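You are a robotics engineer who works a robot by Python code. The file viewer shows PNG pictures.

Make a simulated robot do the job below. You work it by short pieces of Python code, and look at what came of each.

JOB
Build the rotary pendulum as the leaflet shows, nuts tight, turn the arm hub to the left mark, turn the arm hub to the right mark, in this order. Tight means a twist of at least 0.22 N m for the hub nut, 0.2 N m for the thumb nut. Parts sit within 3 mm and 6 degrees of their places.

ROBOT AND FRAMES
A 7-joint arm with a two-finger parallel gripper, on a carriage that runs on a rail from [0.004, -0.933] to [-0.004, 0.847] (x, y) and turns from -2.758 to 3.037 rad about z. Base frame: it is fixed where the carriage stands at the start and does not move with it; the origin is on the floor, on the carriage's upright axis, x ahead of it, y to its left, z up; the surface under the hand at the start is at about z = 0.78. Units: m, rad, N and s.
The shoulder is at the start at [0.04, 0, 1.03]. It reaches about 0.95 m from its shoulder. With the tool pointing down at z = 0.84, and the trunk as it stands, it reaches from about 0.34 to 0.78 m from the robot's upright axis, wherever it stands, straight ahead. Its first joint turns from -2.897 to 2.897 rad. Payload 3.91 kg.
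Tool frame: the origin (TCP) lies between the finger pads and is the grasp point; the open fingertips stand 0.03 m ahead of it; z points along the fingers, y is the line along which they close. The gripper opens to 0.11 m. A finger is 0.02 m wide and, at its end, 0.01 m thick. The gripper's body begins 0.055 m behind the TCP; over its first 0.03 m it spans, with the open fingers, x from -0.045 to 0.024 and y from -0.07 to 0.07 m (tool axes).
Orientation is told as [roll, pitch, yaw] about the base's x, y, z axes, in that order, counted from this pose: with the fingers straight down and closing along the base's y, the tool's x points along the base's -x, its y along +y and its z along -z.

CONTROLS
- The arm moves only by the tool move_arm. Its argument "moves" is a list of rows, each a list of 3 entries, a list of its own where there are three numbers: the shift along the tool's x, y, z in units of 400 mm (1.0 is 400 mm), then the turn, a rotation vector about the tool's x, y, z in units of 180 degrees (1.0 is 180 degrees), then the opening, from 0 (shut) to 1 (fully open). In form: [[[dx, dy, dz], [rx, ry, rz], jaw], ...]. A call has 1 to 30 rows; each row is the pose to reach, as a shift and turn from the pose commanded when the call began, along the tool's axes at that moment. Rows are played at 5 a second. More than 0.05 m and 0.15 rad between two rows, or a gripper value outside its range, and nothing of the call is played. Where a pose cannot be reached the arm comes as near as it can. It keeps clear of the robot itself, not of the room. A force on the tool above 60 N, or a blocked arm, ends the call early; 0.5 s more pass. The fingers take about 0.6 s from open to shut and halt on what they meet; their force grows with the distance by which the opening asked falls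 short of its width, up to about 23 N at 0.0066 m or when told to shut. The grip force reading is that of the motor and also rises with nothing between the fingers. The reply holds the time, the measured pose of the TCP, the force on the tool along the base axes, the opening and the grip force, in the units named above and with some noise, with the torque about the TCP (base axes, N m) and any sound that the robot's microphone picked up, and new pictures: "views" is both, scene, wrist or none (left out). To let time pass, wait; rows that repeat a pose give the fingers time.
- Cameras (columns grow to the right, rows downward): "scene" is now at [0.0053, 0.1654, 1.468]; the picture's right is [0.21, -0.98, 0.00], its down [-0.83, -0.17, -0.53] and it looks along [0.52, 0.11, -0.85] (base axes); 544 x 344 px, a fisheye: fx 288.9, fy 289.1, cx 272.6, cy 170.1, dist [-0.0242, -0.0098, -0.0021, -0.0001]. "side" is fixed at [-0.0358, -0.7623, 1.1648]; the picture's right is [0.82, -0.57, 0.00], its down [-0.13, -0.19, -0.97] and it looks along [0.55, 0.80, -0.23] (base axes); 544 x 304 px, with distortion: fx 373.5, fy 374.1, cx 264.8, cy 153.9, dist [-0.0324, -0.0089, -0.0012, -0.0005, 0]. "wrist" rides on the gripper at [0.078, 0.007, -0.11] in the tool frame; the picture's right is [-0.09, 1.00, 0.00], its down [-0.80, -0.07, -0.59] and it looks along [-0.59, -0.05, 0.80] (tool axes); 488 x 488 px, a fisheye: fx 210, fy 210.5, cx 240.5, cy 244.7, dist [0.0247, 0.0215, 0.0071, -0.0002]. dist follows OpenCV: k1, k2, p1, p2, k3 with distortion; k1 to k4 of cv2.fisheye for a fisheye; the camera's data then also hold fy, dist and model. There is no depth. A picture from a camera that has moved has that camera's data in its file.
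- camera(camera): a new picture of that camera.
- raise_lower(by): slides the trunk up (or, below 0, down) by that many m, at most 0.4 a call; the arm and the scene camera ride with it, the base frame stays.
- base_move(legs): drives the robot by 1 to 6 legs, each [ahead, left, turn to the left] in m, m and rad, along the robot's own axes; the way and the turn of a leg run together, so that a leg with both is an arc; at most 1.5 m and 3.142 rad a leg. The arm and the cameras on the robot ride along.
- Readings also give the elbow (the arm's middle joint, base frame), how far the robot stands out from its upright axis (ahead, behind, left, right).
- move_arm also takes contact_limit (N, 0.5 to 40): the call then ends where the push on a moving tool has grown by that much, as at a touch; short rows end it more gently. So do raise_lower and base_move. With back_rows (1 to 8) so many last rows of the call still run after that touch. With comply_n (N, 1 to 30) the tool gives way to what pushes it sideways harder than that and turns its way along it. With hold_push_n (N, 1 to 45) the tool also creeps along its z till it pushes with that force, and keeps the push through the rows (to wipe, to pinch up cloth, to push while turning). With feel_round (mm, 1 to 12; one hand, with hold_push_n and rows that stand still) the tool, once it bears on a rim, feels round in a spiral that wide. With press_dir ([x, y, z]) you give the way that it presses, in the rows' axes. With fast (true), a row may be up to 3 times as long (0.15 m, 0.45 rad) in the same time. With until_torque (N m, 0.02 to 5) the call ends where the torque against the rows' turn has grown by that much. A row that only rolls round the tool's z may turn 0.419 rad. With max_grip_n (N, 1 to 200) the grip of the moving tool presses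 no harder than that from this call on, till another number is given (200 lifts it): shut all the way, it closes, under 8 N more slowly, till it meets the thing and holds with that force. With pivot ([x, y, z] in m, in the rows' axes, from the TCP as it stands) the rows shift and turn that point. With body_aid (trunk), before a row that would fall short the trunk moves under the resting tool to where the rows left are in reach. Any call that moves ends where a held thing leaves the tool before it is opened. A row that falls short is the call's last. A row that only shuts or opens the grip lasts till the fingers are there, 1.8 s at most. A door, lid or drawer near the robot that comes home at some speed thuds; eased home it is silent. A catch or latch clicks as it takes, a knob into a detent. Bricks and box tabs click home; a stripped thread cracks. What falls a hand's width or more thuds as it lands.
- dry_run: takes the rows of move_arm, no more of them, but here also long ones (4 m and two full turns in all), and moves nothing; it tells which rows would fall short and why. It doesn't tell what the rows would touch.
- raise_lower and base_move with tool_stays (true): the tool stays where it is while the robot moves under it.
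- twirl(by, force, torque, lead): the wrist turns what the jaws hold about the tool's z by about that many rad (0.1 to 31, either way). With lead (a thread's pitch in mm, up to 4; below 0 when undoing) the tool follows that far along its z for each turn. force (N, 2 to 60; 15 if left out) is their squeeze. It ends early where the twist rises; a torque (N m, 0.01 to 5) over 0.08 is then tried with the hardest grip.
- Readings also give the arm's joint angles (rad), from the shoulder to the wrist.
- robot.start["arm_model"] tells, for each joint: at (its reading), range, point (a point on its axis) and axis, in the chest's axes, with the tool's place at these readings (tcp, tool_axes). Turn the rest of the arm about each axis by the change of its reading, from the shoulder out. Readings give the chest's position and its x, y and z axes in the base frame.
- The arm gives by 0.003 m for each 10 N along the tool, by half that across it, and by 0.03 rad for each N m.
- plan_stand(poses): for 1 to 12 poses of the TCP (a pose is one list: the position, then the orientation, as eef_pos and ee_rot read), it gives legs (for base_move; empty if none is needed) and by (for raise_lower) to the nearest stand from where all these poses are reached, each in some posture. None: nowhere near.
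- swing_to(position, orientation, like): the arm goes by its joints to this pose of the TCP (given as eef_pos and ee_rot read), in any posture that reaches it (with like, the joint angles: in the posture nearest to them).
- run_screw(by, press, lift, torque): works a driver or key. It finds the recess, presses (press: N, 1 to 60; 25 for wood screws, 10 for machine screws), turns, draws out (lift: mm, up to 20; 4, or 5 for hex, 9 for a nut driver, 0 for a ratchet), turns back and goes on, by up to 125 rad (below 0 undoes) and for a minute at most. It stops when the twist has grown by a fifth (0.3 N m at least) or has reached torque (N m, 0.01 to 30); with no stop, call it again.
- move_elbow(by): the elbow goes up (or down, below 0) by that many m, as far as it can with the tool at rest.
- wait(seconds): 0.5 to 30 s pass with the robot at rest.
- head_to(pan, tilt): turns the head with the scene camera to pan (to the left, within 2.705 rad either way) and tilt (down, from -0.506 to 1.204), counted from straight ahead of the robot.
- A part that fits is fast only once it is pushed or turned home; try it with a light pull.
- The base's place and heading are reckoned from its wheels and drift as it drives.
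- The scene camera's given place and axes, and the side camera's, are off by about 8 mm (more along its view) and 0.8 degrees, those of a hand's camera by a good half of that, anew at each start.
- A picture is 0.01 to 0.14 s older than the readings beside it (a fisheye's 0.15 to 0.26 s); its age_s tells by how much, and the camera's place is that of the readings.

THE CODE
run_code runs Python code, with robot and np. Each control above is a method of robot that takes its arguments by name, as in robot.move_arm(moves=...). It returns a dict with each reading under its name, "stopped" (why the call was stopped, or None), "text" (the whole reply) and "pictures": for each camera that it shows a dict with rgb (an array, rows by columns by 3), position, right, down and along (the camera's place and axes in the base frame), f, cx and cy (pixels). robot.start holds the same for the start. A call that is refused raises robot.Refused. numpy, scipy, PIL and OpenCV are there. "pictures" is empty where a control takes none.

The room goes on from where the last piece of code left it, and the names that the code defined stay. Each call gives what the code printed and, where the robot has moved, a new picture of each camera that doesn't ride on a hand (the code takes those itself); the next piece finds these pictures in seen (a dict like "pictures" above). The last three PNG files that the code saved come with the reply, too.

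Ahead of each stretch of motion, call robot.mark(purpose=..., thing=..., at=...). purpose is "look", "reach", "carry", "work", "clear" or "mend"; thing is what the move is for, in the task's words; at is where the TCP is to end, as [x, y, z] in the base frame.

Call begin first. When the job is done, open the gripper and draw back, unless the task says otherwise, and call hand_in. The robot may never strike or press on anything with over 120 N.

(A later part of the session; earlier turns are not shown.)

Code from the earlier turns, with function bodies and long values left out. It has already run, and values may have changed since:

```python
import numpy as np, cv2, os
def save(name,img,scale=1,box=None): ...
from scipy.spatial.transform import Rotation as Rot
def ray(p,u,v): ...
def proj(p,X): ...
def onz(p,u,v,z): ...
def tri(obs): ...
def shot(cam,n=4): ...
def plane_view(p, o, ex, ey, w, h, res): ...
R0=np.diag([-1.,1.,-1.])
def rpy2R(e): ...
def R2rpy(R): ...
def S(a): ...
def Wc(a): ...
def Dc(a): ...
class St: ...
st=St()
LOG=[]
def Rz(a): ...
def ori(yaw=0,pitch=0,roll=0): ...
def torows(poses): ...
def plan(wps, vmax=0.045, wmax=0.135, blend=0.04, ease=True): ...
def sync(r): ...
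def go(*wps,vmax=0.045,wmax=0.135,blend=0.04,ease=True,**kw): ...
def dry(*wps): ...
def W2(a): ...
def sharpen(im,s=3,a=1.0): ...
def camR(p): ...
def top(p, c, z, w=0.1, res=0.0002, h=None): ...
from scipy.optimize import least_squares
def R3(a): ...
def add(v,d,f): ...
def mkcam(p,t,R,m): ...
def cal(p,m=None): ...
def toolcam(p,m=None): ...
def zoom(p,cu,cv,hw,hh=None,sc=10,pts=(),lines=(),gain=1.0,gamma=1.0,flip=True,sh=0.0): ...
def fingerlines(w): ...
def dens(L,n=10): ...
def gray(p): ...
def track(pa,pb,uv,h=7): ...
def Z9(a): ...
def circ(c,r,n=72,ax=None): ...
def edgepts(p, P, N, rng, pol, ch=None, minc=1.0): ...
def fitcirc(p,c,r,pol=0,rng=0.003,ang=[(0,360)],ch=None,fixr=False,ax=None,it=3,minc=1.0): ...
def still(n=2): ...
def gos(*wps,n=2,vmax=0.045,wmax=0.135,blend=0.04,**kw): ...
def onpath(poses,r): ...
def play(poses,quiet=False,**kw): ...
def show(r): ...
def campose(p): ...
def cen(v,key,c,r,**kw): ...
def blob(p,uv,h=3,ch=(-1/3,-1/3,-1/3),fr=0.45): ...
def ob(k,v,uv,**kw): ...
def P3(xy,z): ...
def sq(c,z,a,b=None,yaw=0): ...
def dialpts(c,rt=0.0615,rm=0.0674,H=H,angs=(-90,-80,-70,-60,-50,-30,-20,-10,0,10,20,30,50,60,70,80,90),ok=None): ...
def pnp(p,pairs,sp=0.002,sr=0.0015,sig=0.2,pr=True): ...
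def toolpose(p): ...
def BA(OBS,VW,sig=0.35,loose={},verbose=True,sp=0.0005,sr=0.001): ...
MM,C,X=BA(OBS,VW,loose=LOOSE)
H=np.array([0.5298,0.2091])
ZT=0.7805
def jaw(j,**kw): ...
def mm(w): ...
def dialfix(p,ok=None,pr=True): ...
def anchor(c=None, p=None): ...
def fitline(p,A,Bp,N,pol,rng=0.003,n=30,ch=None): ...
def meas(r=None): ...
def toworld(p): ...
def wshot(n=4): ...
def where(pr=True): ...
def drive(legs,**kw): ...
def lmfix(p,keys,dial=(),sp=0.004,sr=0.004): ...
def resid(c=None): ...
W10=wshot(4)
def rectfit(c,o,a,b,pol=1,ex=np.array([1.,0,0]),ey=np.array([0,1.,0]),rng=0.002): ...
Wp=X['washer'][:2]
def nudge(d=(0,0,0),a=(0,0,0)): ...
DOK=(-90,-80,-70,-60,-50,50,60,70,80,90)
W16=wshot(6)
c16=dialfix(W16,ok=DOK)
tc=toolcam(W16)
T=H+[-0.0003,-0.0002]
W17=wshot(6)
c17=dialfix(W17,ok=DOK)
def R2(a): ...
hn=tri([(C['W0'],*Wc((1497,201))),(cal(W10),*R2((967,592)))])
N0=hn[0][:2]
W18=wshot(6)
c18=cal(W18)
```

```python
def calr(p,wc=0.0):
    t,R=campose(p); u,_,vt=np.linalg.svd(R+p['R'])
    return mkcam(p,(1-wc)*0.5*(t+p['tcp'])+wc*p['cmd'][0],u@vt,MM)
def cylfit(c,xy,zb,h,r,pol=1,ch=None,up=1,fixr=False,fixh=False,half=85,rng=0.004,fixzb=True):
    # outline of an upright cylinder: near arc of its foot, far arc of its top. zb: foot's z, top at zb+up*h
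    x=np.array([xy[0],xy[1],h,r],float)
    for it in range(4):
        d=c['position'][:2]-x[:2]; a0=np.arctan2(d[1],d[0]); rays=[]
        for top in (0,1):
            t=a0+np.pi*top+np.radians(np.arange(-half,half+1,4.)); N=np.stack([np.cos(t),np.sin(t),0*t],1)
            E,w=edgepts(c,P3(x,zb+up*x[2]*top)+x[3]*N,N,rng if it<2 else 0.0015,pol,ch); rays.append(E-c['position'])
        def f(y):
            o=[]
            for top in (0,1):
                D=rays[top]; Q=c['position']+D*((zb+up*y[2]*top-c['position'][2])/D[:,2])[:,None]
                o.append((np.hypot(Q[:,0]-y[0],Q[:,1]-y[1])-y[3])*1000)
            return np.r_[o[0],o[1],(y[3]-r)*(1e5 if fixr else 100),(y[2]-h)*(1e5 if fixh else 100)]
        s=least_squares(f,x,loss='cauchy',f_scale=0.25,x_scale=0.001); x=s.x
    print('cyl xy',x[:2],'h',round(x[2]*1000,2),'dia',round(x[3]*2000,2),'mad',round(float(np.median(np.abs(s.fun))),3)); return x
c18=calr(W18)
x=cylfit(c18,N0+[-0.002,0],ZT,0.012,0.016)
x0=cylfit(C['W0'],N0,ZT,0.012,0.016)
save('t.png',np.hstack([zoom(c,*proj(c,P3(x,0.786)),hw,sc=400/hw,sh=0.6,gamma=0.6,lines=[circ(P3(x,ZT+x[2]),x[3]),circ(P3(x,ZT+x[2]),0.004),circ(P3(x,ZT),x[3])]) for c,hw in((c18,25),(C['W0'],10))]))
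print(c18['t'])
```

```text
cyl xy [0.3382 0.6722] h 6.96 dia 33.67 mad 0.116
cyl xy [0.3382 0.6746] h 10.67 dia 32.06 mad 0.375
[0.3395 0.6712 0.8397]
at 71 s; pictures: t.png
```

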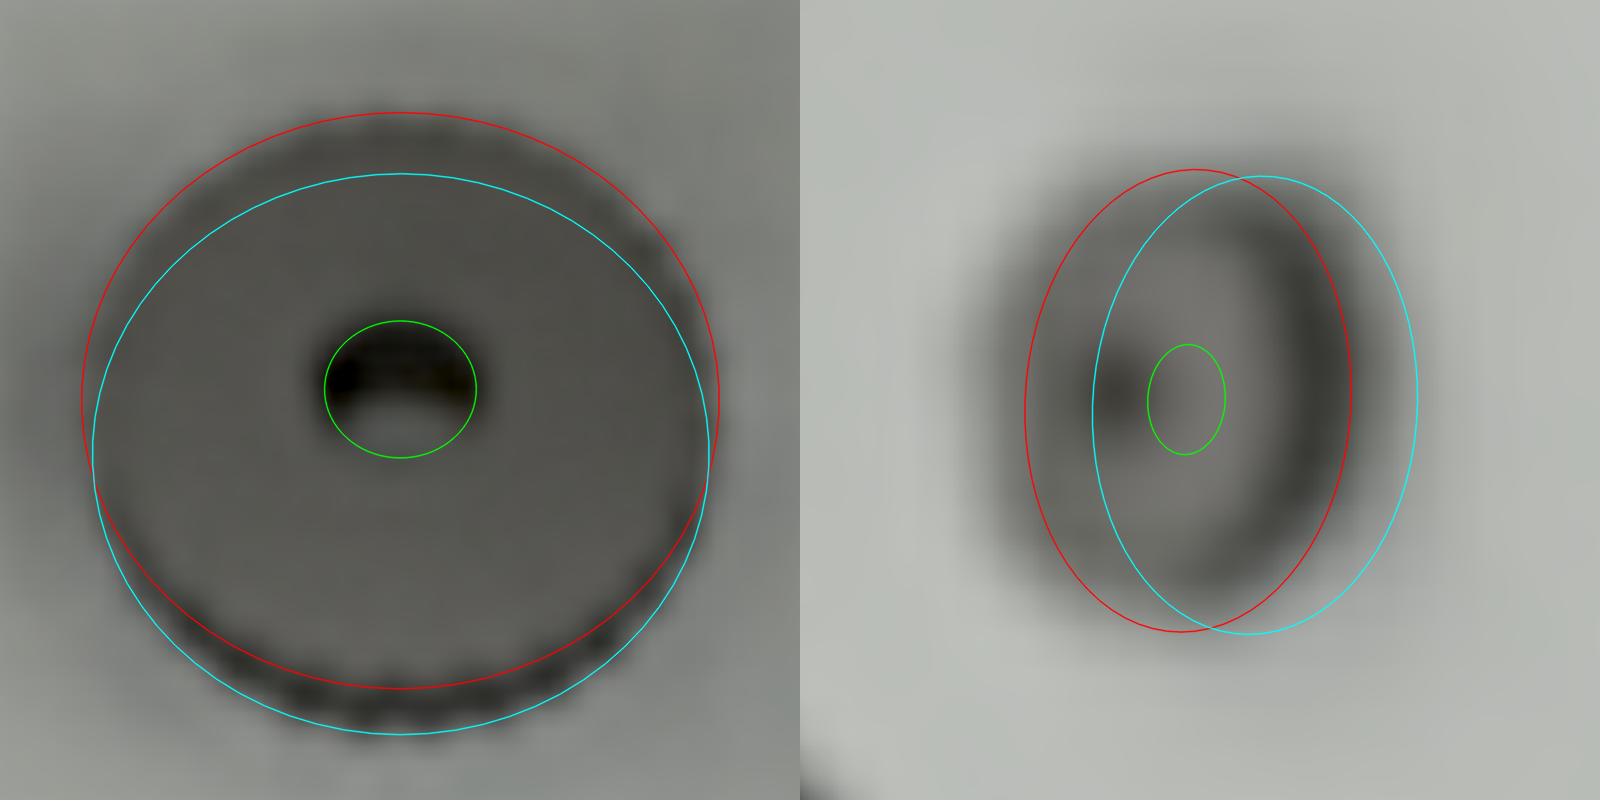

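```python
nudge((0.6,-0.3,2.2),(0.05,0.12,-0.06))
N0=np.array([0.3379,0.6722])
r=go((P3(N0,0.812),ori(0),mm(42)),vmax=0.012); resid()
r=jaw(0)
Wg=wshot(4); zg=0.5*(campose(Wg)[0][2]+Wg['tcp'][2]); print('grip z',zg)
robot.mark(purpose='carry',thing='hub nut',at=[H[0],H[1],1.05])
r=gos((P3(N0,0.92),None,None),([0.43,0.42,1.11],None,None),(P3(H,1.10),None,None),(P3(H,1.0725),None,None),blend=0.06)
W19=wshot(6); c19=dialfix(W19,ok=DOK); resid(c19); tc=toolcam(W19)
zb=zg-ZT
x=cylfit(tc,[0,0],zb,0.010,0.016,up=-1,half=55)
save('t.png',zoom(tc,242,225,50,sc=12,sh=0.6,gamma=0.6,lines=[circ(P3(x,zb-x[2]),x[3]),circ(P3(x,zb-x[2]),0.004),circ(P3(x,zb),x[3])]))
```

```text
t 72.6 pos [0.3357, 0.6725, 0.8097] rpy [ 0.17 -0.29 -0.17] F [2.1, 0.4, 0.4] T [0.0, -0.02, -0.03] w 0.043 g 0.1 | stopped: None
    meas-cmd mm [-2.2  0.3 -2.3] deg [ 0.17 -0.29 -0.17] q [-0.923, 1.025, 0.316, 1.215, -0.333, 0.948, 1.292]
   resid [-2.5   0.14 -2.24  0.23 -0.2  -0.15]
t 73.2 pos [0.3354, 0.6724, 0.8097] rpy [-0.17 -0.29  0.17] F [-0.7, -0.7, -0.1] T [-0.02, 0.02, -0.01] w 0.0326 g 23.1 | stopped: None
    ['mean force: [0.01, 0.41, 0.88]']
    meas-cmd mm [-2.5  0.2 -2.3] deg [-0.17 -0.29  0.17] q [-0.925, 1.026, 0.314, 1.21, -0.335, 0.956, 1.288]
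grip z 0.8097310955463909
t 77.1 pos [0.5283, 0.2088, 1.07] rpy [-0.17 -0.29  0.17] F [0.0, -0.3, -0.4] T [0.01, -0.03, 0.03] w 0.0326 g 23.1 | stopped: None
    ['mean force: [0.41, 0.03, -0.79]']
    meas-cmd mm [-1.5 -0.3 -2.5] deg [-0.17 -0.29  0.17] q [-0.052, 0.326, 0.23, 1.639, -0.084, 1.182, 0.298]
pnp tcp [0.5295 0.2083 1.071 ] vs cam [ 1.4  -0.61  1.22] vs eef [ 1.23 -0.49  1.03] vs cmd [-0.27 -0.79 -1.47] rot [-0.02 -0.01  0.02] rms 0.22
   used 10
   resid [-0.27 -0.79 -1.47 -0.1  -0.22  0.26]
cyl xy [-0.0025  0.0001] h 9.99 dia 32.78 mad 0.149
at 77 s; pictures: scene, side, t.png
```

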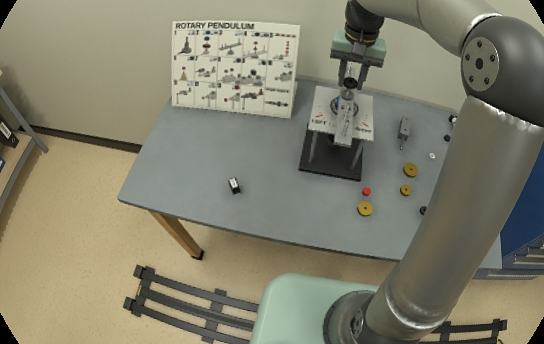

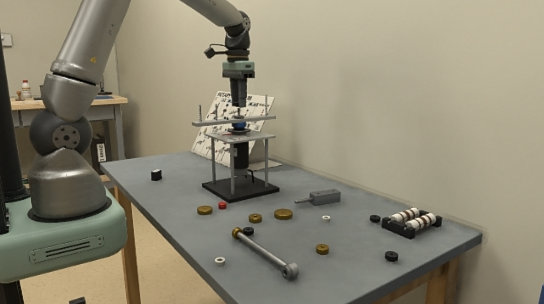

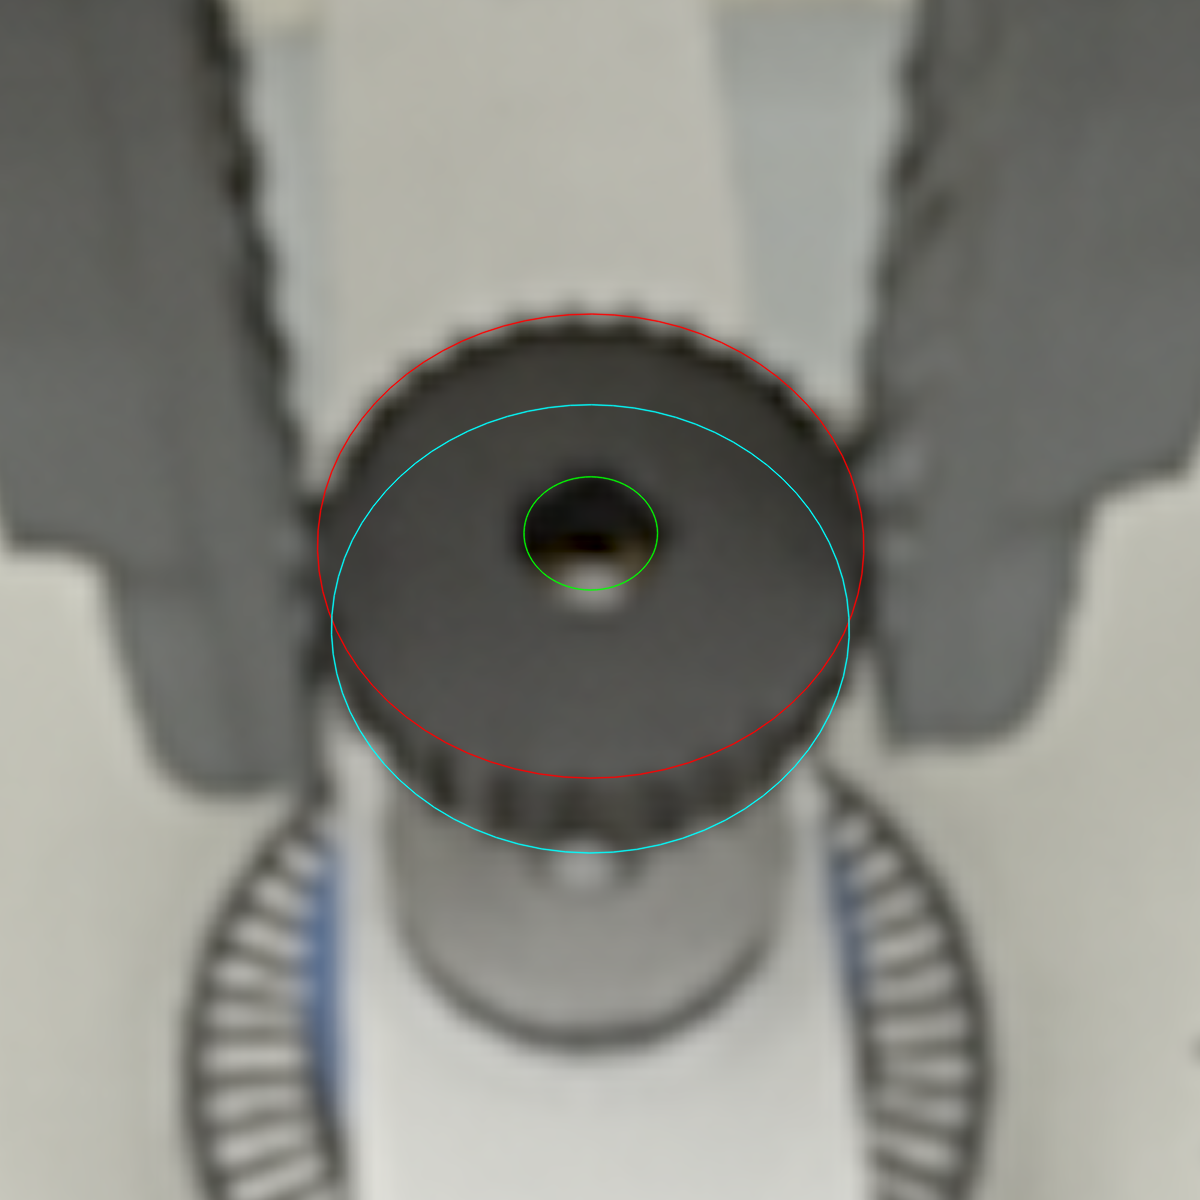

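```python
nudge((-0.4,-0.4,-1.5),(-0.08,-0.15,0.1))
T=H+[-0.0022,-0.0001]
r=go((P3(T,1.069),ori(0),None),(P3(T,1.040),None,None),vmax=0.003,blend=0.0005,ease=False,contact_limit=4)
W20=wshot(6); c20=dialfix(W20,ok=DOK); resid(c20); tc=toolcam(W20)
x=cylfit(tc,[-0.002,0],0.0298,0.010,0.016,up=-1,half=55)
save('t.png',zoom(c20,242,225,50,sc=12,sh=0.6,gamma=0.6,lines=[circ(P3(H,1.035),0.004),circ(P3(H,1.0125),0.015)]))
```

```text
t 78.5 pos [0.5289, 0.2108, 1.0664] rpy [-0.17 -0.29  0.17] F [0.0, 0.5, -0.8] T [0.03, -0.02, 0.02] w 0.0326 g 22.3 | stopped: stopped in row 4: the force on the tool changed by as much as was asked; the commanded pose now lies on the row's line, as far along as the tool got
    meas-cmd mm [1.29 1.8  0.03] deg [-0.17 -0.29  0.17] q [-0.054, 0.33, 0.23, 1.649, -0.084, 1.168, 0.302]
pnp tcp [0.5282 0.2095 1.0656] vs cam [-0.89  0.82 -0.32] vs eef [-0.72 -1.28 -0.85] vs cmd [ 0.57  0.52 -0.82] rot [-0.01  0.01  0.05] rms 0.18
   used 10
   resid [ 0.57  0.52 -0.82 -0.14 -0.31  0.19]
cyl xy [-0.0032  0.    ] h 9.2 dia 33.46 mad 0.118
at 78 s; pictures: scene, side, t.png
```

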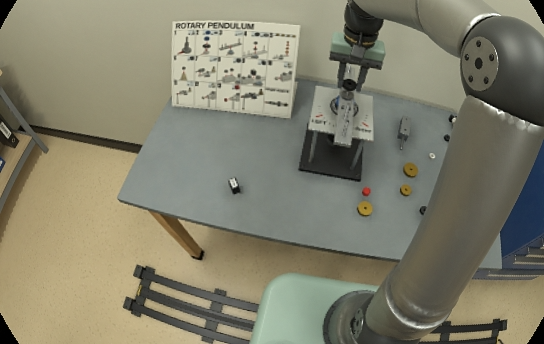

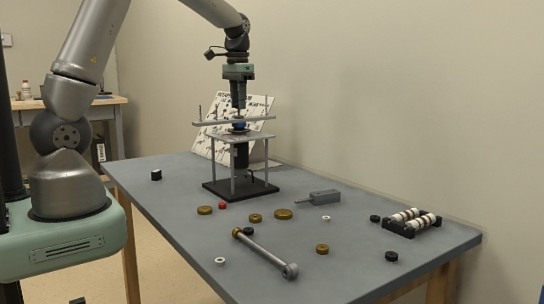

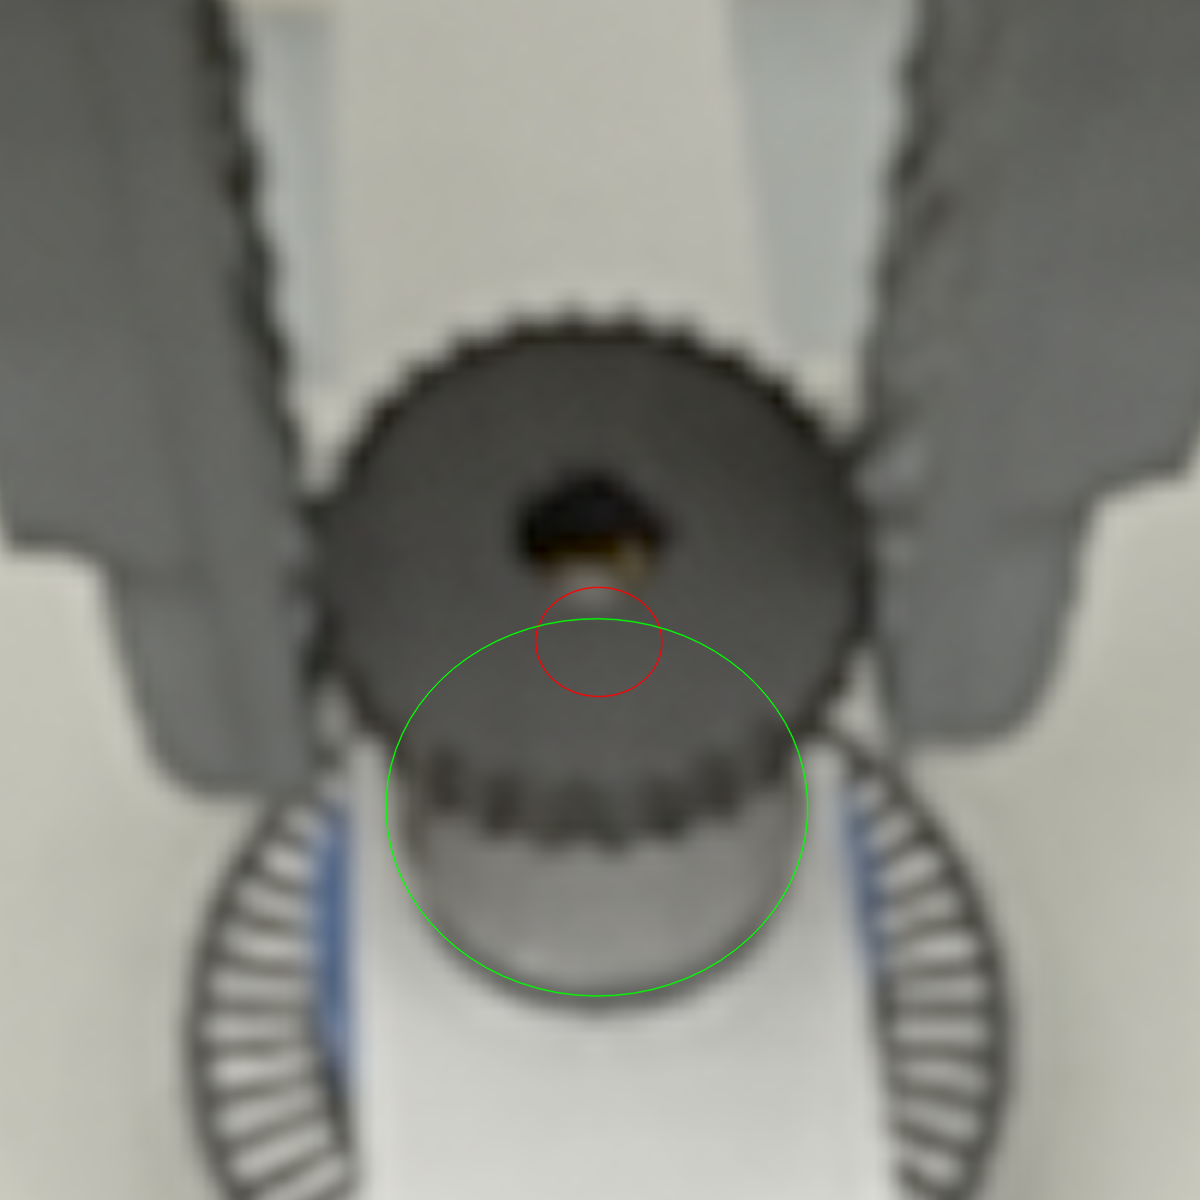

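```python
p0=st.p.copy()
r=go((p0+[-0.0011,-0.0004,0.0005],None,None),(p0+[-0.0011,-0.0004,-0.024],None,None),vmax=0.002,blend=0.0002,ease=False,contact_limit=5)
W21=wshot(6); c21=dialfix(W21,ok=DOK); resid(c21); tc=toolcam(W21)
save('t.png',zoom(c21,242,225,50,sc=12,sh=0.6,gamma=0.6,lines=[circ(P3(H,1.035),0.004),circ(P3(H,1.0125),0.015)]))
```

```text
t 81.2 pos [0.529, 0.2101, 1.0491] rpy [-0.29 -0.23  0.17] F [2.0, -1.6, 0.4] T [-0.01, -0.04, 0.04] w 0.0326 g 23.1 | stopped: stopped in row 11: the force on the tool changed by as much as was asked; the commanded pose now lies on the row's line, as far along as the tool got
    meas-cmd mm [ 2.49  1.5  -0.01] deg [-0.29 -0.23  0.17] q [-0.058, 0.346, 0.227, 1.676, -0.089, 1.129, 0.307]
pnp tcp [0.5286 0.2093 1.0497] vs cam [-0.12  1.2   0.96] vs eef [-0.41 -0.75  0.59] vs cmd [2.08 0.75 0.58] rot [ 0.   -0.   -0.01] rms 0.16
   used 10
   resid [ 2.08  0.75  0.58 -0.29 -0.19  0.23]
at 81 s; pictures: scene, side, t.png
```

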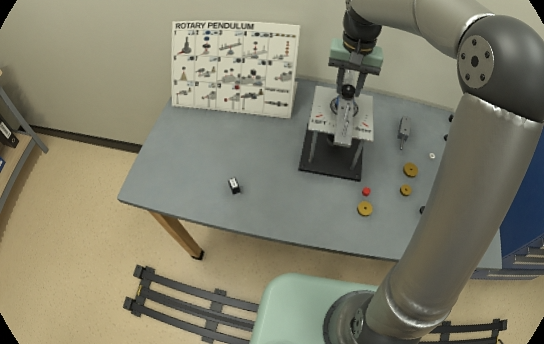

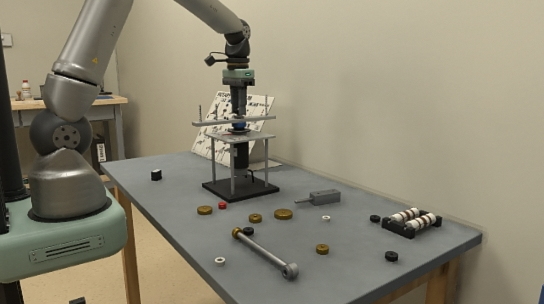

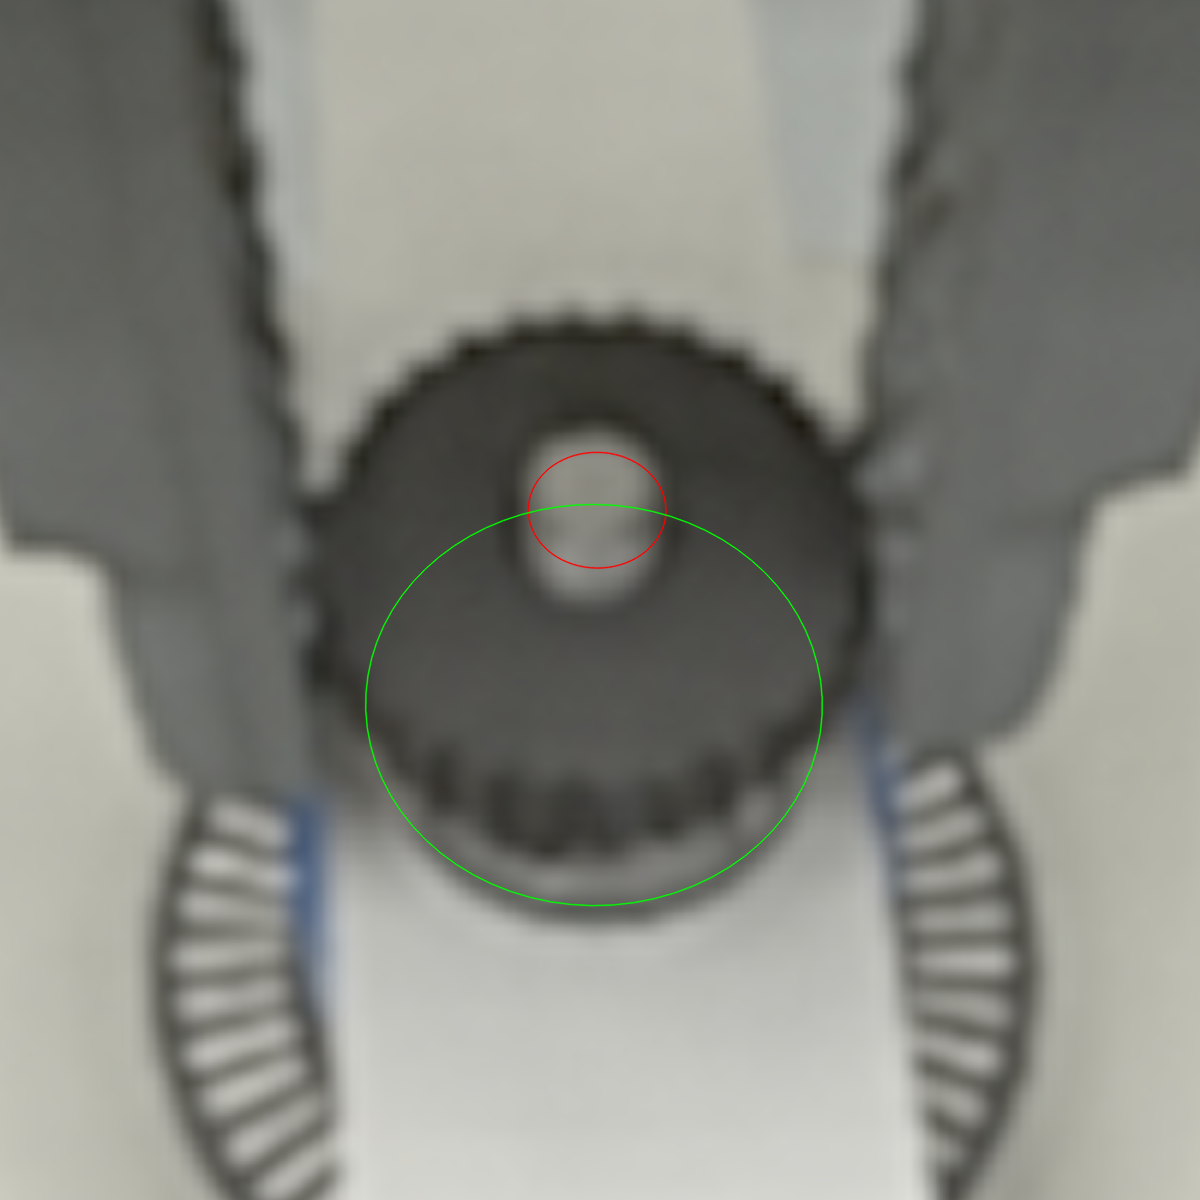

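```python
nudge((1.5,0.5,0.0),(-0.2,-0.2,0.15))
robot.mark(purpose='work',thing='hub nut',at=[H[0],H[1],1.044])
jaw(mm(41),quiet=True)
r=gos((st.p+[0.0025,-0.0002,0.0008],ori(0),None),n=1)
W22=wshot(6); c22=dialfix(W22,ok=DOK); resid(c22); tc=toolcam(W22)
save('t.png',zoom(tc,242,225,50,sc=12,sh=0.6,gamma=0.6,lines=[circ([0,0,0.0206],0.017),circ([0,0,c22['t'][2]-1.037],0.004),circ([0,0,0.0306],0.017)]))
```

```text
t 82.5 pos [0.5305, 0.2103, 1.0515] rpy [ 0.23  0.34 -0.29] F [-0.3, -0.9, 0.4] T [-0.01, 0.0, 0.01] w 0.0407 g 0.1 | stopped: None
    meas-cmd mm [-0.01  1.4   1.59] deg [ 0.23  0.34 -0.29] q [-0.052, 0.349, 0.227, 1.665, -0.08, 1.141, 0.304]
pnp tcp [0.529  0.2087 1.0502] vs cam [ 0.44 -0.4  -0.34] vs eef [-1.45 -1.64 -1.25] vs cmd [-1.46 -0.24  0.33] rot [ 0.    0.   -0.03] rms 0.14
   used 10
   resid [-1.46 -0.24  0.33  0.28  0.35 -0.24]
at 83 s; pictures: scene, side, t.png
```

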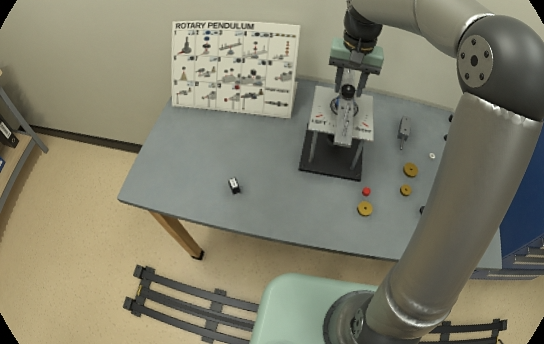

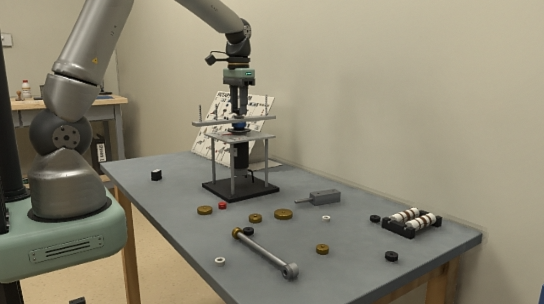

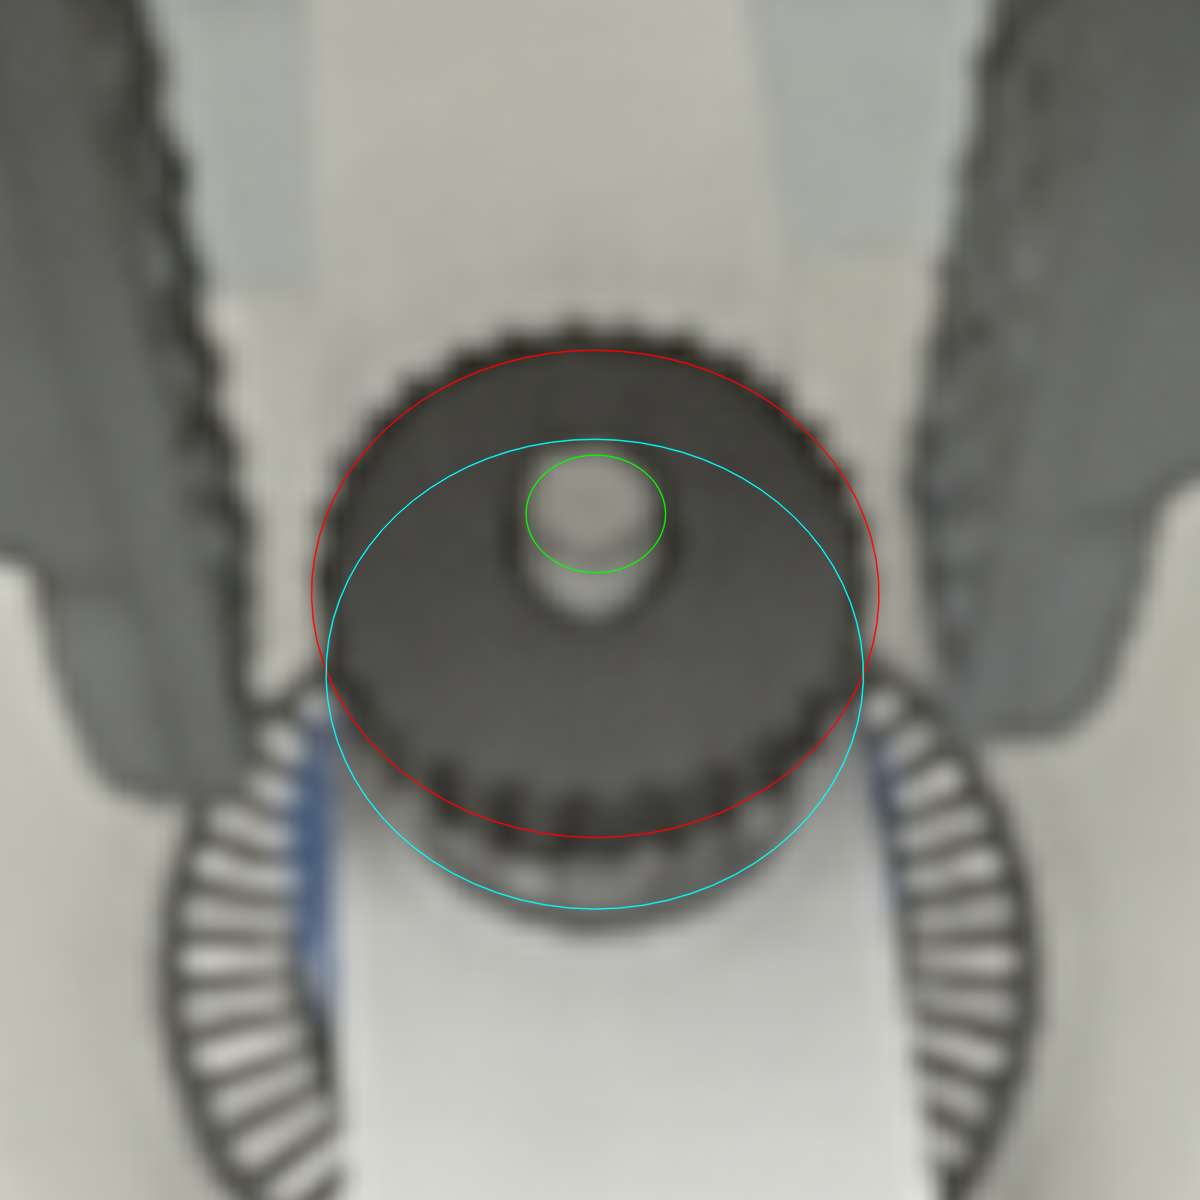

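```python
import re,ast
AM=robot.start['arm_model']
def FK(q,full=False):
    T=np.eye(4); J=[]
    for i in range(7):
        a=np.array(AM['axis'][i],float);a/=np.linalg.norm(a);pt=np.array(AM['point'][i])
        J.append((T[:3,:3]@a,T[:3,:3]@pt+T[:3,3]))
        M=np.eye(4);M[:3,:3]=Rot.from_rotvec(a*(q[i]-AM['at'][i])).as_matrix();M[:3,3]=pt-M[:3,:3]@pt; T=T@M
    p=T[:3,:3]@np.array(AM['tcp'])+T[:3,3]; R=T[:3,:3]@R0
    if full: return p,R,np.array([np.r_[np.cross(a,p-o),a] for a,o in J]).T,J
    return p,R
def parse(t):
    d={}
    for l in t.split('\n'):
        if ':' in l:
            k,v=l.split(':',1)
            try: d[k]=ast.literal_eval(v.strip())
            except Exception: pass
    return d
qp=None
for t in LOG:
    d=parse(t); q=np.array(d['joint angles']); p,R=FK(q); base=np.array([0,0.0 if d['time']<33 else 0.0915,1.03])
    print('%5.1f'%d['time'],'eef-FK',np.round((np.array(d['eef_pos'])-p-base)*1000,1),np.round(np.degrees(Rot.from_matrix(rpy2R(d['ee_rot'])@R.T).as_rotvec()),2),'FKrpy',np.round(np.degrees(R2rpy(R)),2),'chest',d['chest position'],'dq',None if qp is None else np.round((q-qp)*1000).astype(int)); qp=q
```

```text
3.3 eef-FK [-0.4 -1.1  1.5] [0.02 0.02 0.03] FKrpy [  0.25 -61.67  -0.  ] chest [-0.0001, -0.001, 1.0303] dq None
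  5.0 eef-FK [-0.9  0.9  1.3] [-0.02  0.07  0.11] FKrpy [ -0.09 -30.04   0.05] chest [-0.0001, -0.0009, 1.0303] dq [ 180   -7  284   82  342  134 -305]
  7.5 eef-FK [ 0.1 -1.3 -0.2] [-0.08  0.05 -0.06] FKrpy [  0.03  -0.15 -45.09] chest [-0.0001, -0.0009, 1.0305] dq [ 256 -524  110 1024  436 -197  626]
  9.1 eef-FK [-1.4 -0.5 -0.5] [-0.02  0.01  0.07] FKrpy [  0.02  -0.17 -45.16] chest [0.0, -0.0009, 1.0305] dq [ -43  127  -61   60  -43 -189   38]
 11.2 eef-FK [-0.9  0.2 -0.9] [-0.15 -0.01 -0.1 ] FKrpy [  0.09  -0.17 -45.11] chest [0.0, -0.0009, 1.0304] dq [ -7  21  -9  -4  -4 -19   2]
 11.8 eef-FK [-1.2  0.5  1.4] [0.14 0.03 0.04] FKrpy [ -0.08  -0.18 -45.07] chest [0.0, -0.0009, 1.0304] dq [ 2 -1  0  4  0  0 -2]
 12.6 eef-FK [0.2 0.5 1.1] [0.14 0.01 0.13] FKrpy [ -0.09  -0.16 -45.16] chest [0.0, -0.0009, 1.0305] dq [ 0 -2  0  0  2  2  0]
 15.5 eef-FK [ 0.1 -0.4 -0.4] [-0.01  0.03  0.15] FKrpy [ 0.07 -0.2  -0.21] chest [0.0, -0.0009, 1.0301] dq [  356  -243   201  -424    68   675 -1099]
 16.9 eef-FK [ 0.1 -0.3 -0.8] [-0.03  0.11  0.23] FKrpy [ 0.09 -0.28 -0.29] chest [0.0001, -0.0009, 1.0301] dq [ 122  -47  -33  188   23 -150 -122]
 19.9 eef-FK [-0.4  1.7 -0.4] [-0.06  0.01  0.3 ] FKrpy [ 0.23 -0.19 -0.36] chest [0.0, -0.0007, 1.03] dq [  -5   37  -16   68  -14 -103   10]
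 20.6 eef-FK [ 0.7 -0.2 -0.5] [-0.01 -0.09  0.22] FKrpy [ 0.18 -0.09 -0.28] chest [0.0, -0.0009, 1.0301] dq [ 1  0  0  2  0  0 -2]
 23.2 eef-FK [-0.8 -1.9  1.4] [-0.02 -0.08 -0.11] FKrpy [ 0.08 -0.03  0.39] chest [-0.0001, -0.0009, 1.0301] dq [-246   56 -118  612 -170 -666  367]
 24.1 eef-FK [-0.4 -1.5  1. ] [ 0.01 -0.07 -0.01] FKrpy [ 0.05 -0.05  0.29] chest [0.0, -0.0009, 1.0301] dq [ 0 -2  0  2  0  0  2]
 26.9 eef-FK [ 0.  -1.2 -0.6] [-0.06 -0.03  0.  ] FKrpy [ 0.12 -0.09  0.29] chest [0.0002, -0.0009, 1.03] dq [ 262 -117  150 -738  196  851 -398]
 27.7 eef-FK [ 0.1 -0.6  1.4] [ 0.09 -0.18 -0.1 ] FKrpy [ 0.03 -0.05 -0.24] chest [0.0, -0.0009, 1.03] dq [-12  30 -13  56 -14 -83  24]
 30.1 eef-FK [ 1.2  0.3 -0.4] [-0.14  0.03 -0.03] FKrpy [-0.08 -0.37 -0.31] chest [0.0002, -0.001, 1.03] dq [ -7  20 -12  47 -14 -70  12]
 31.1 eef-FK [ 1.1  0.1 -0.1] [-0.04 -0.08  0.1 ] FKrpy [-0.02 -0.2  -0.33] chest [0.0, -0.0009, 1.03] dq [ 0  2  0 -2  2  2 -1]
 32.0 eef-FK [-0.8  0.4 -0.1] [ 0.02  0.1  -0.02] FKrpy [-0.14  0.01 -0.32] chest [0.0002, -0.0009, 1.03] dq [   5  -56    7 -125   33  179  -33]
 37.1 eef-FK [-1.1  0.8  2. ] [-0.06  0.21 -0.11] FKrpy [  -0.1     0.05 -103.77] chest [-0.0018, 0.0928, 1.0316] dq [-623  667 -359 -442  120 -260 2050]
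 38.3 eef-FK [-0.8  1.   2.2] [-0.09  0.09 -0.11] FKrpy [  -0.1     0.05 -103.77] chest [-0.0018, 0.0929, 1.0316] dq [0 0 0 0 0 0 0]
 43.1 eef-FK [-0.5  1.  -1. ] [-0.14  0.02  0.18] FKrpy [ 0.14  0.16 -0.12] chest [-0.0003, 0.0924, 1.0286] dq [  719  -752   230   572   -42   194 -2279]
 45.2 eef-FK [-0.5  0.2 -1.2] [-0.01  0.09  0.03] FKrpy [-0.16 -0.03  0.26] chest [-0.0005, 0.0924, 1.0286] dq [-14  35  -5  61 -19 -96  16]
 46.8 eef-FK [-1.2  2.  -2.3] [ 0.12  0.13 -0.03] FKrpy [-0.17 -0.02  0.2 ] chest [-0.0004, 0.0925, 1.0286] dq [  2   3  -4   7   0 -10  -4]
 53.6 eef-FK [ 0.6  0.2 -2.8] [-0.12 -0.06 -0.01] FKrpy [ 0.12 -0.69 -0.16] chest [-0.0003, 0.0925, 1.0285] dq [ -2  -3  -3  25   2 -35   7]
 54.1 eef-FK [-1.   1.  -0.6] [-0.01  0.01 -0.01] FKrpy [ 0.07 -0.52 -0.16] chest [-0.0005, 0.0924, 1.0287] dq [0 0 0 0 0 3 0]
 57.5 eef-FK [-0.9  2.2 -0.9] [ 0.14 -0.03  0.14] FKrpy [-0.25  0.32 -0.37] chest [-0.0004, 0.0924, 1.0281] dq [-592  431   36  -61 -209 -319  747]
 59.2 eef-FK [-2.3  2.1 -1.1] [0.14 0.12 0.11] FKrpy [-0.14  0.17 -0.34] chest [-0.0007, 0.0918, 1.0294] dq [ -8  23 -10  -4  -6 -23   4]
 60.0 eef-FK [-1.8  1.6 -1.1] [0.01 0.09 0.13] FKrpy [-0.07 -0.26 -0.08] chest [-0.0007, 0.0918, 1.0294] dq [-2 -4 -4  7 -5 -9  0]
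 60.6 eef-FK [-1.8  1.6 -1.2] [0.01 0.09 0.13] FKrpy [-0.07 -0.26 -0.08] chest [-0.0007, 0.0918, 1.0294] dq [0 0 0 0 0 0 0]
 64.1 eef-FK [-1.4  1.4 -1.1] [-0.07  0.1   0.08] FKrpy [ 0.01 -0.27 -0.02] chest [-0.0007, 0.0918, 1.0294] dq [ 567 -489  -62  -12  250  459 -775]
 67.0 eef-FK [-1.2  1.2 -1.1] [-0.05  0.08  0.07] FKrpy [-0.01 -0.14 -0.12] chest [-0.0007, 0.0918, 1.0289] dq [ 32  37  35  45 -25 -75  17]
 67.7 eef-FK [-1.2  1.1 -1.2] [-0.05  0.08  0.07] FKrpy [-0.01 -0.14 -0.12] chest [-0.0007, 0.0918, 1.029] dq [0 0 0 0 0 0 0]
 71.4 eef-FK [-1.8  1.  -2.3] [-0.03 -0.05  0.02] FKrpy [ 0.09  0.28 -0.2 ] chest [-0.0013, 0.0933, 1.0275] dq [-885  623   69 -486 -218  -97  958]
 72.6 eef-FK [-1.6  1.4 -1.9] [ 0.   -0.21 -0.01] FKrpy [ 0.17 -0.07 -0.16] chest [-0.0013, 0.0932, 1.0275] dq [-14  39 -17  12 -10 -56  13]
 73.2 eef-FK [-2.7  1.6 -2.6] [-0.01 -0.08  0.06] FKrpy [-0.16 -0.21  0.11] chest [-0.0014, 0.0933, 1.0274] dq [-2  1 -2 -5 -2  8 -4]
 77.1 eef-FK [-1.8  1.4 -2.9] [ 0.03 -0.01 -0.04] FKrpy [-0.2  -0.28  0.22] chest [-0.0014, 0.0933, 1.0274] dq [ 873 -700  -84  429  251  226 -990]
 78.5 eef-FK [-0.8  2.1 -1.1] [-0.05 -0.02  0.02] FKrpy [-0.13 -0.27  0.15] chest [-0.0013, 0.0933, 1.0274] dq [ -2   4   0  10   0 -14   4]
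 81.2 eef-FK [-0.5  0.9 -1.1] [-0.07 -0.15  0.  ] FKrpy [-0.22 -0.08  0.17] chest [-0.0011, 0.0932, 1.0274] dq [ -4  16  -3  27  -5 -39   5]
 81.8 eef-FK [-0.3  1.5 -2.4] [ 0.03  0.04 -0.05] FKrpy [ 0.31 -0.1   0.17] chest [-0.0013, 0.0933, 1.0274] dq [ 6 -6  3  6 10 -3 -7]
 82.5 eef-FK [-0.4  2.5 -1. ] [ 0.05  0.06 -0.02] FKrpy [ 0.18  0.29 -0.27] chest [-0.0014, 0.0933, 1.0274] dq [  0   9  -3 -17  -1  15   4]
at 83 s; pictures: none, as the robot has not moved
```

```python
nudge((-0.9,0,0))
r=go((st.p+[0.0009,0.0002,-0.0005],None,None),quiet=True)
def twirl(**kw):
    r=robot.twirl(**kw); LOG.append(r['text']); sync(r); st.jaw=r['width']/0.11; show(r); print('   q',r['joint angles']); return r
r=twirl(by=12.6,lead=1.25,torque=0.3)
W23=wshot(6); c23=calr(W23); tc=toolcam(W23)
save('t.png',zoom(tc,242,225,50,sc=12,sh=0.6,gamma=0.6,lines=[circ([0,0,0.017],0.017),circ([0,0,c23['t'][2]-1.037],0.004),circ([0,0,0.027],0.017)]))
save('w.png',np.rot90(W23['rgb'],2),2)
```

```text
t 128.4 pos [0.5308, 0.2095, 1.0469] rpy [ 0.23  0.8  -2.23] F [0.4, -0.3, 0.3] T [0.01, 0.0, -0.01] w 0.0509 g 0.0 | stopped: None
    ['mean force: [0.24, -0.03, 0.12]', 'fingers rolled: 12.601', 'strokes: 6']
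   q [-0.145, 0.351, 0.11, 1.665, -0.033, 1.141, 0.3]
at 128 s; pictures: scene, side, t.png, w.png
```

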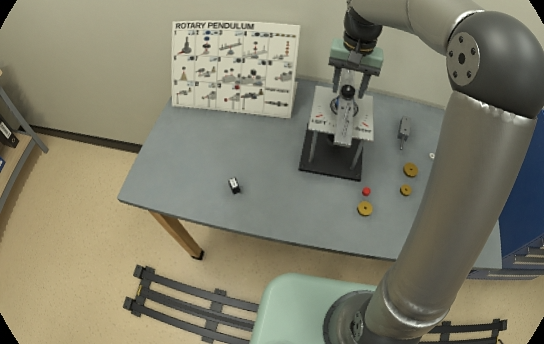

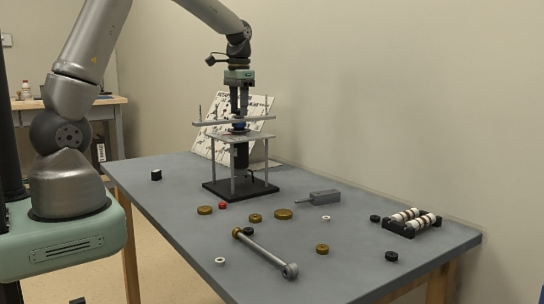

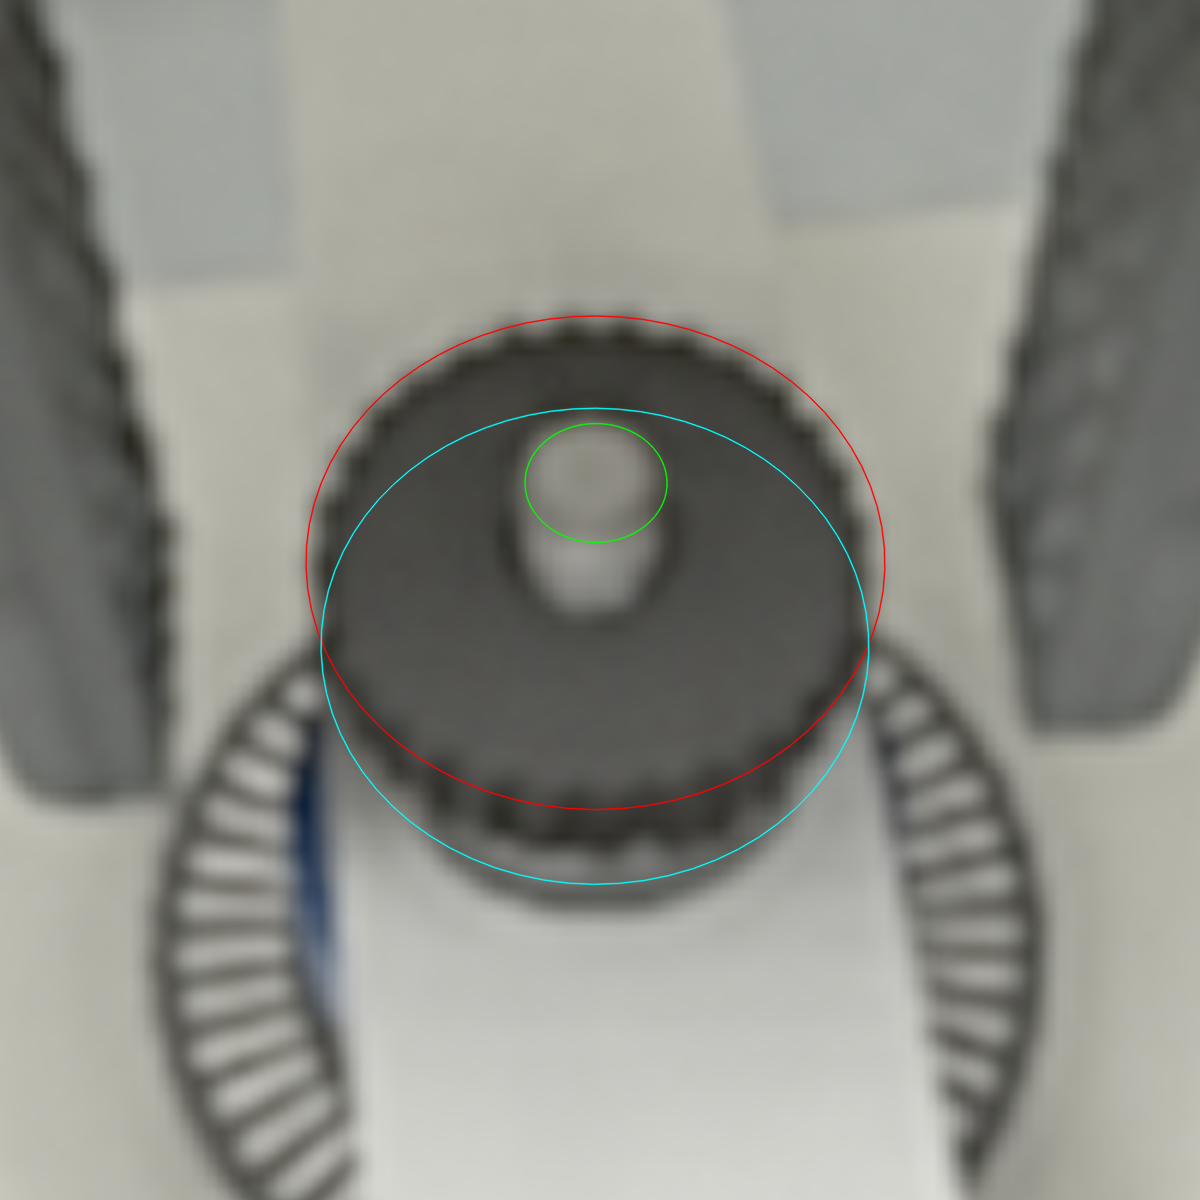

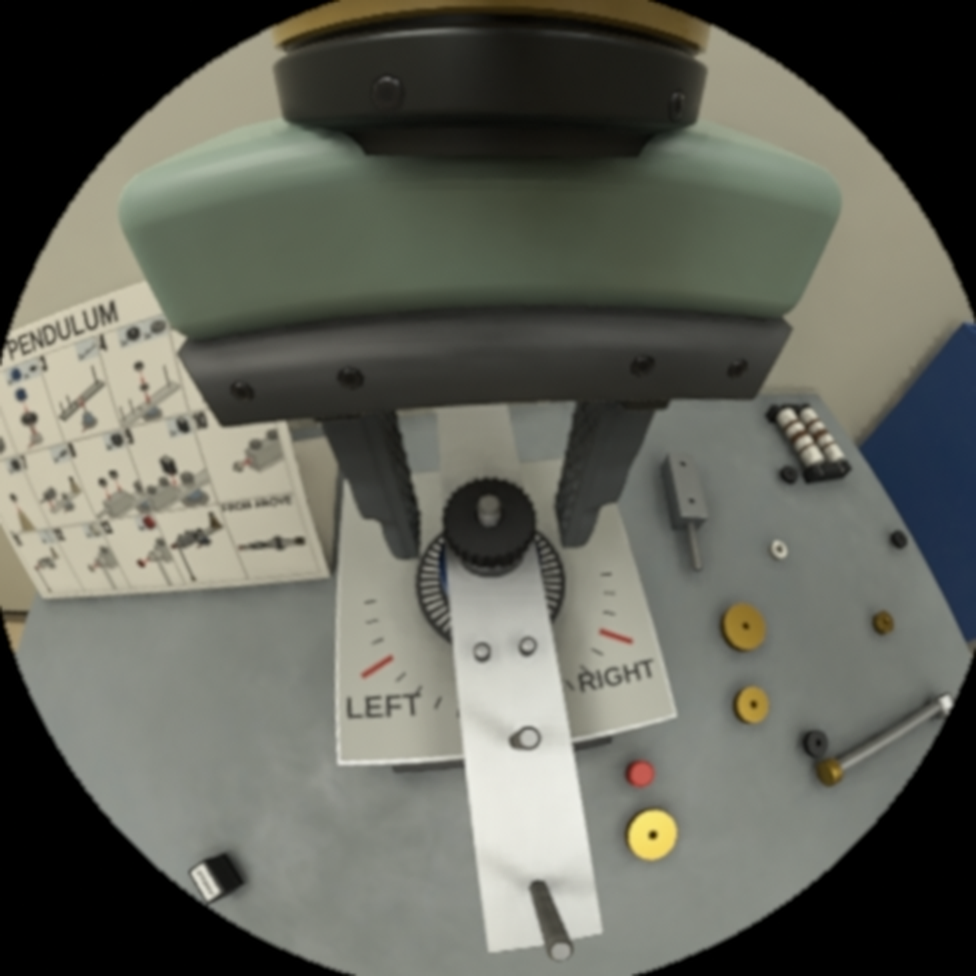

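```python
r=go((st.p+[-0.0002,0,0],ori(-2.2,0.25,0.1),None),quiet=True)
r=twirl(by=31,lead=1.25,torque=0.3)
print(r['text'])
W24=wshot(6); c24=calr(W24); tc=toolcam(W24)
save('t.png',zoom(tc,242,225,50,sc=12,sh=0.6,gamma=0.6,lines=[circ([0,0,0.017],0.017),circ([0,0,c24['t'][2]-1.037],0.004),circ([0,0,0.027],0.017)]))
save('w.png',np.rot90(W24['rgb'],2),2)
```

```text
t 176.4 pos [0.5301, 0.2092, 1.0439] rpy [ -0.92  -0.23 167.59] F [-0.3, 0.2, 0.3] T [-0.02, 0.0, 0.0] w 0.0507 g 0.1 | stopped: it turns too hard, or the strokes slip, at about 0.24 N m
    ['mean force: [-0.35, 0.0, 0.37]', 'fingers rolled: 12.043', 'strokes: 6', 'stopped: it turns too hard, or the strokes slip, at about 0.24 N m']
   q [-1.107, 0.705, -1.316, 1.682, 0.717, 1.326, 3.012]
time: 176.4
eef_pos: [0.5301, 0.2092, 1.0439]
ee_rot: [-0.016, -0.004, 2.925]
wrist_force: [-0.3, 0.2, 0.3]
mean force: [-0.35, 0.0, 0.37]
wrist_torque: [-0.02, 0.0, 0.0]
width: 0.0507
grasp_force: 0.1
joint angles: [-1.107, 0.705, -1.316, 1.682, 0.717, 1.326, 3.012]
elbow: [0.1846, 0.3017, 1.3084]
trunk travel left (down, up): [-0.473, 0.117]
robot x, y, heading: [0.0, 0.0948, 0.003]
stands out: [0.631, 0.209, 0.965, 1.236]
chest position: [-0.0013, 0.0933, 1.0275]
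chest axes: [[1.0, 0.0, 0.0], [0.0, 1.0, 0.0], [0.0, 0.0, 1.0]]
head pan, tilt: [0.208, 1.012]
fingers rolled: 12.043
strokes: 6
stopped: it turns too hard, or the strokes slip, at about 0.24 N m
at 176 s; pictures: scene, side, t.png, w.png
```

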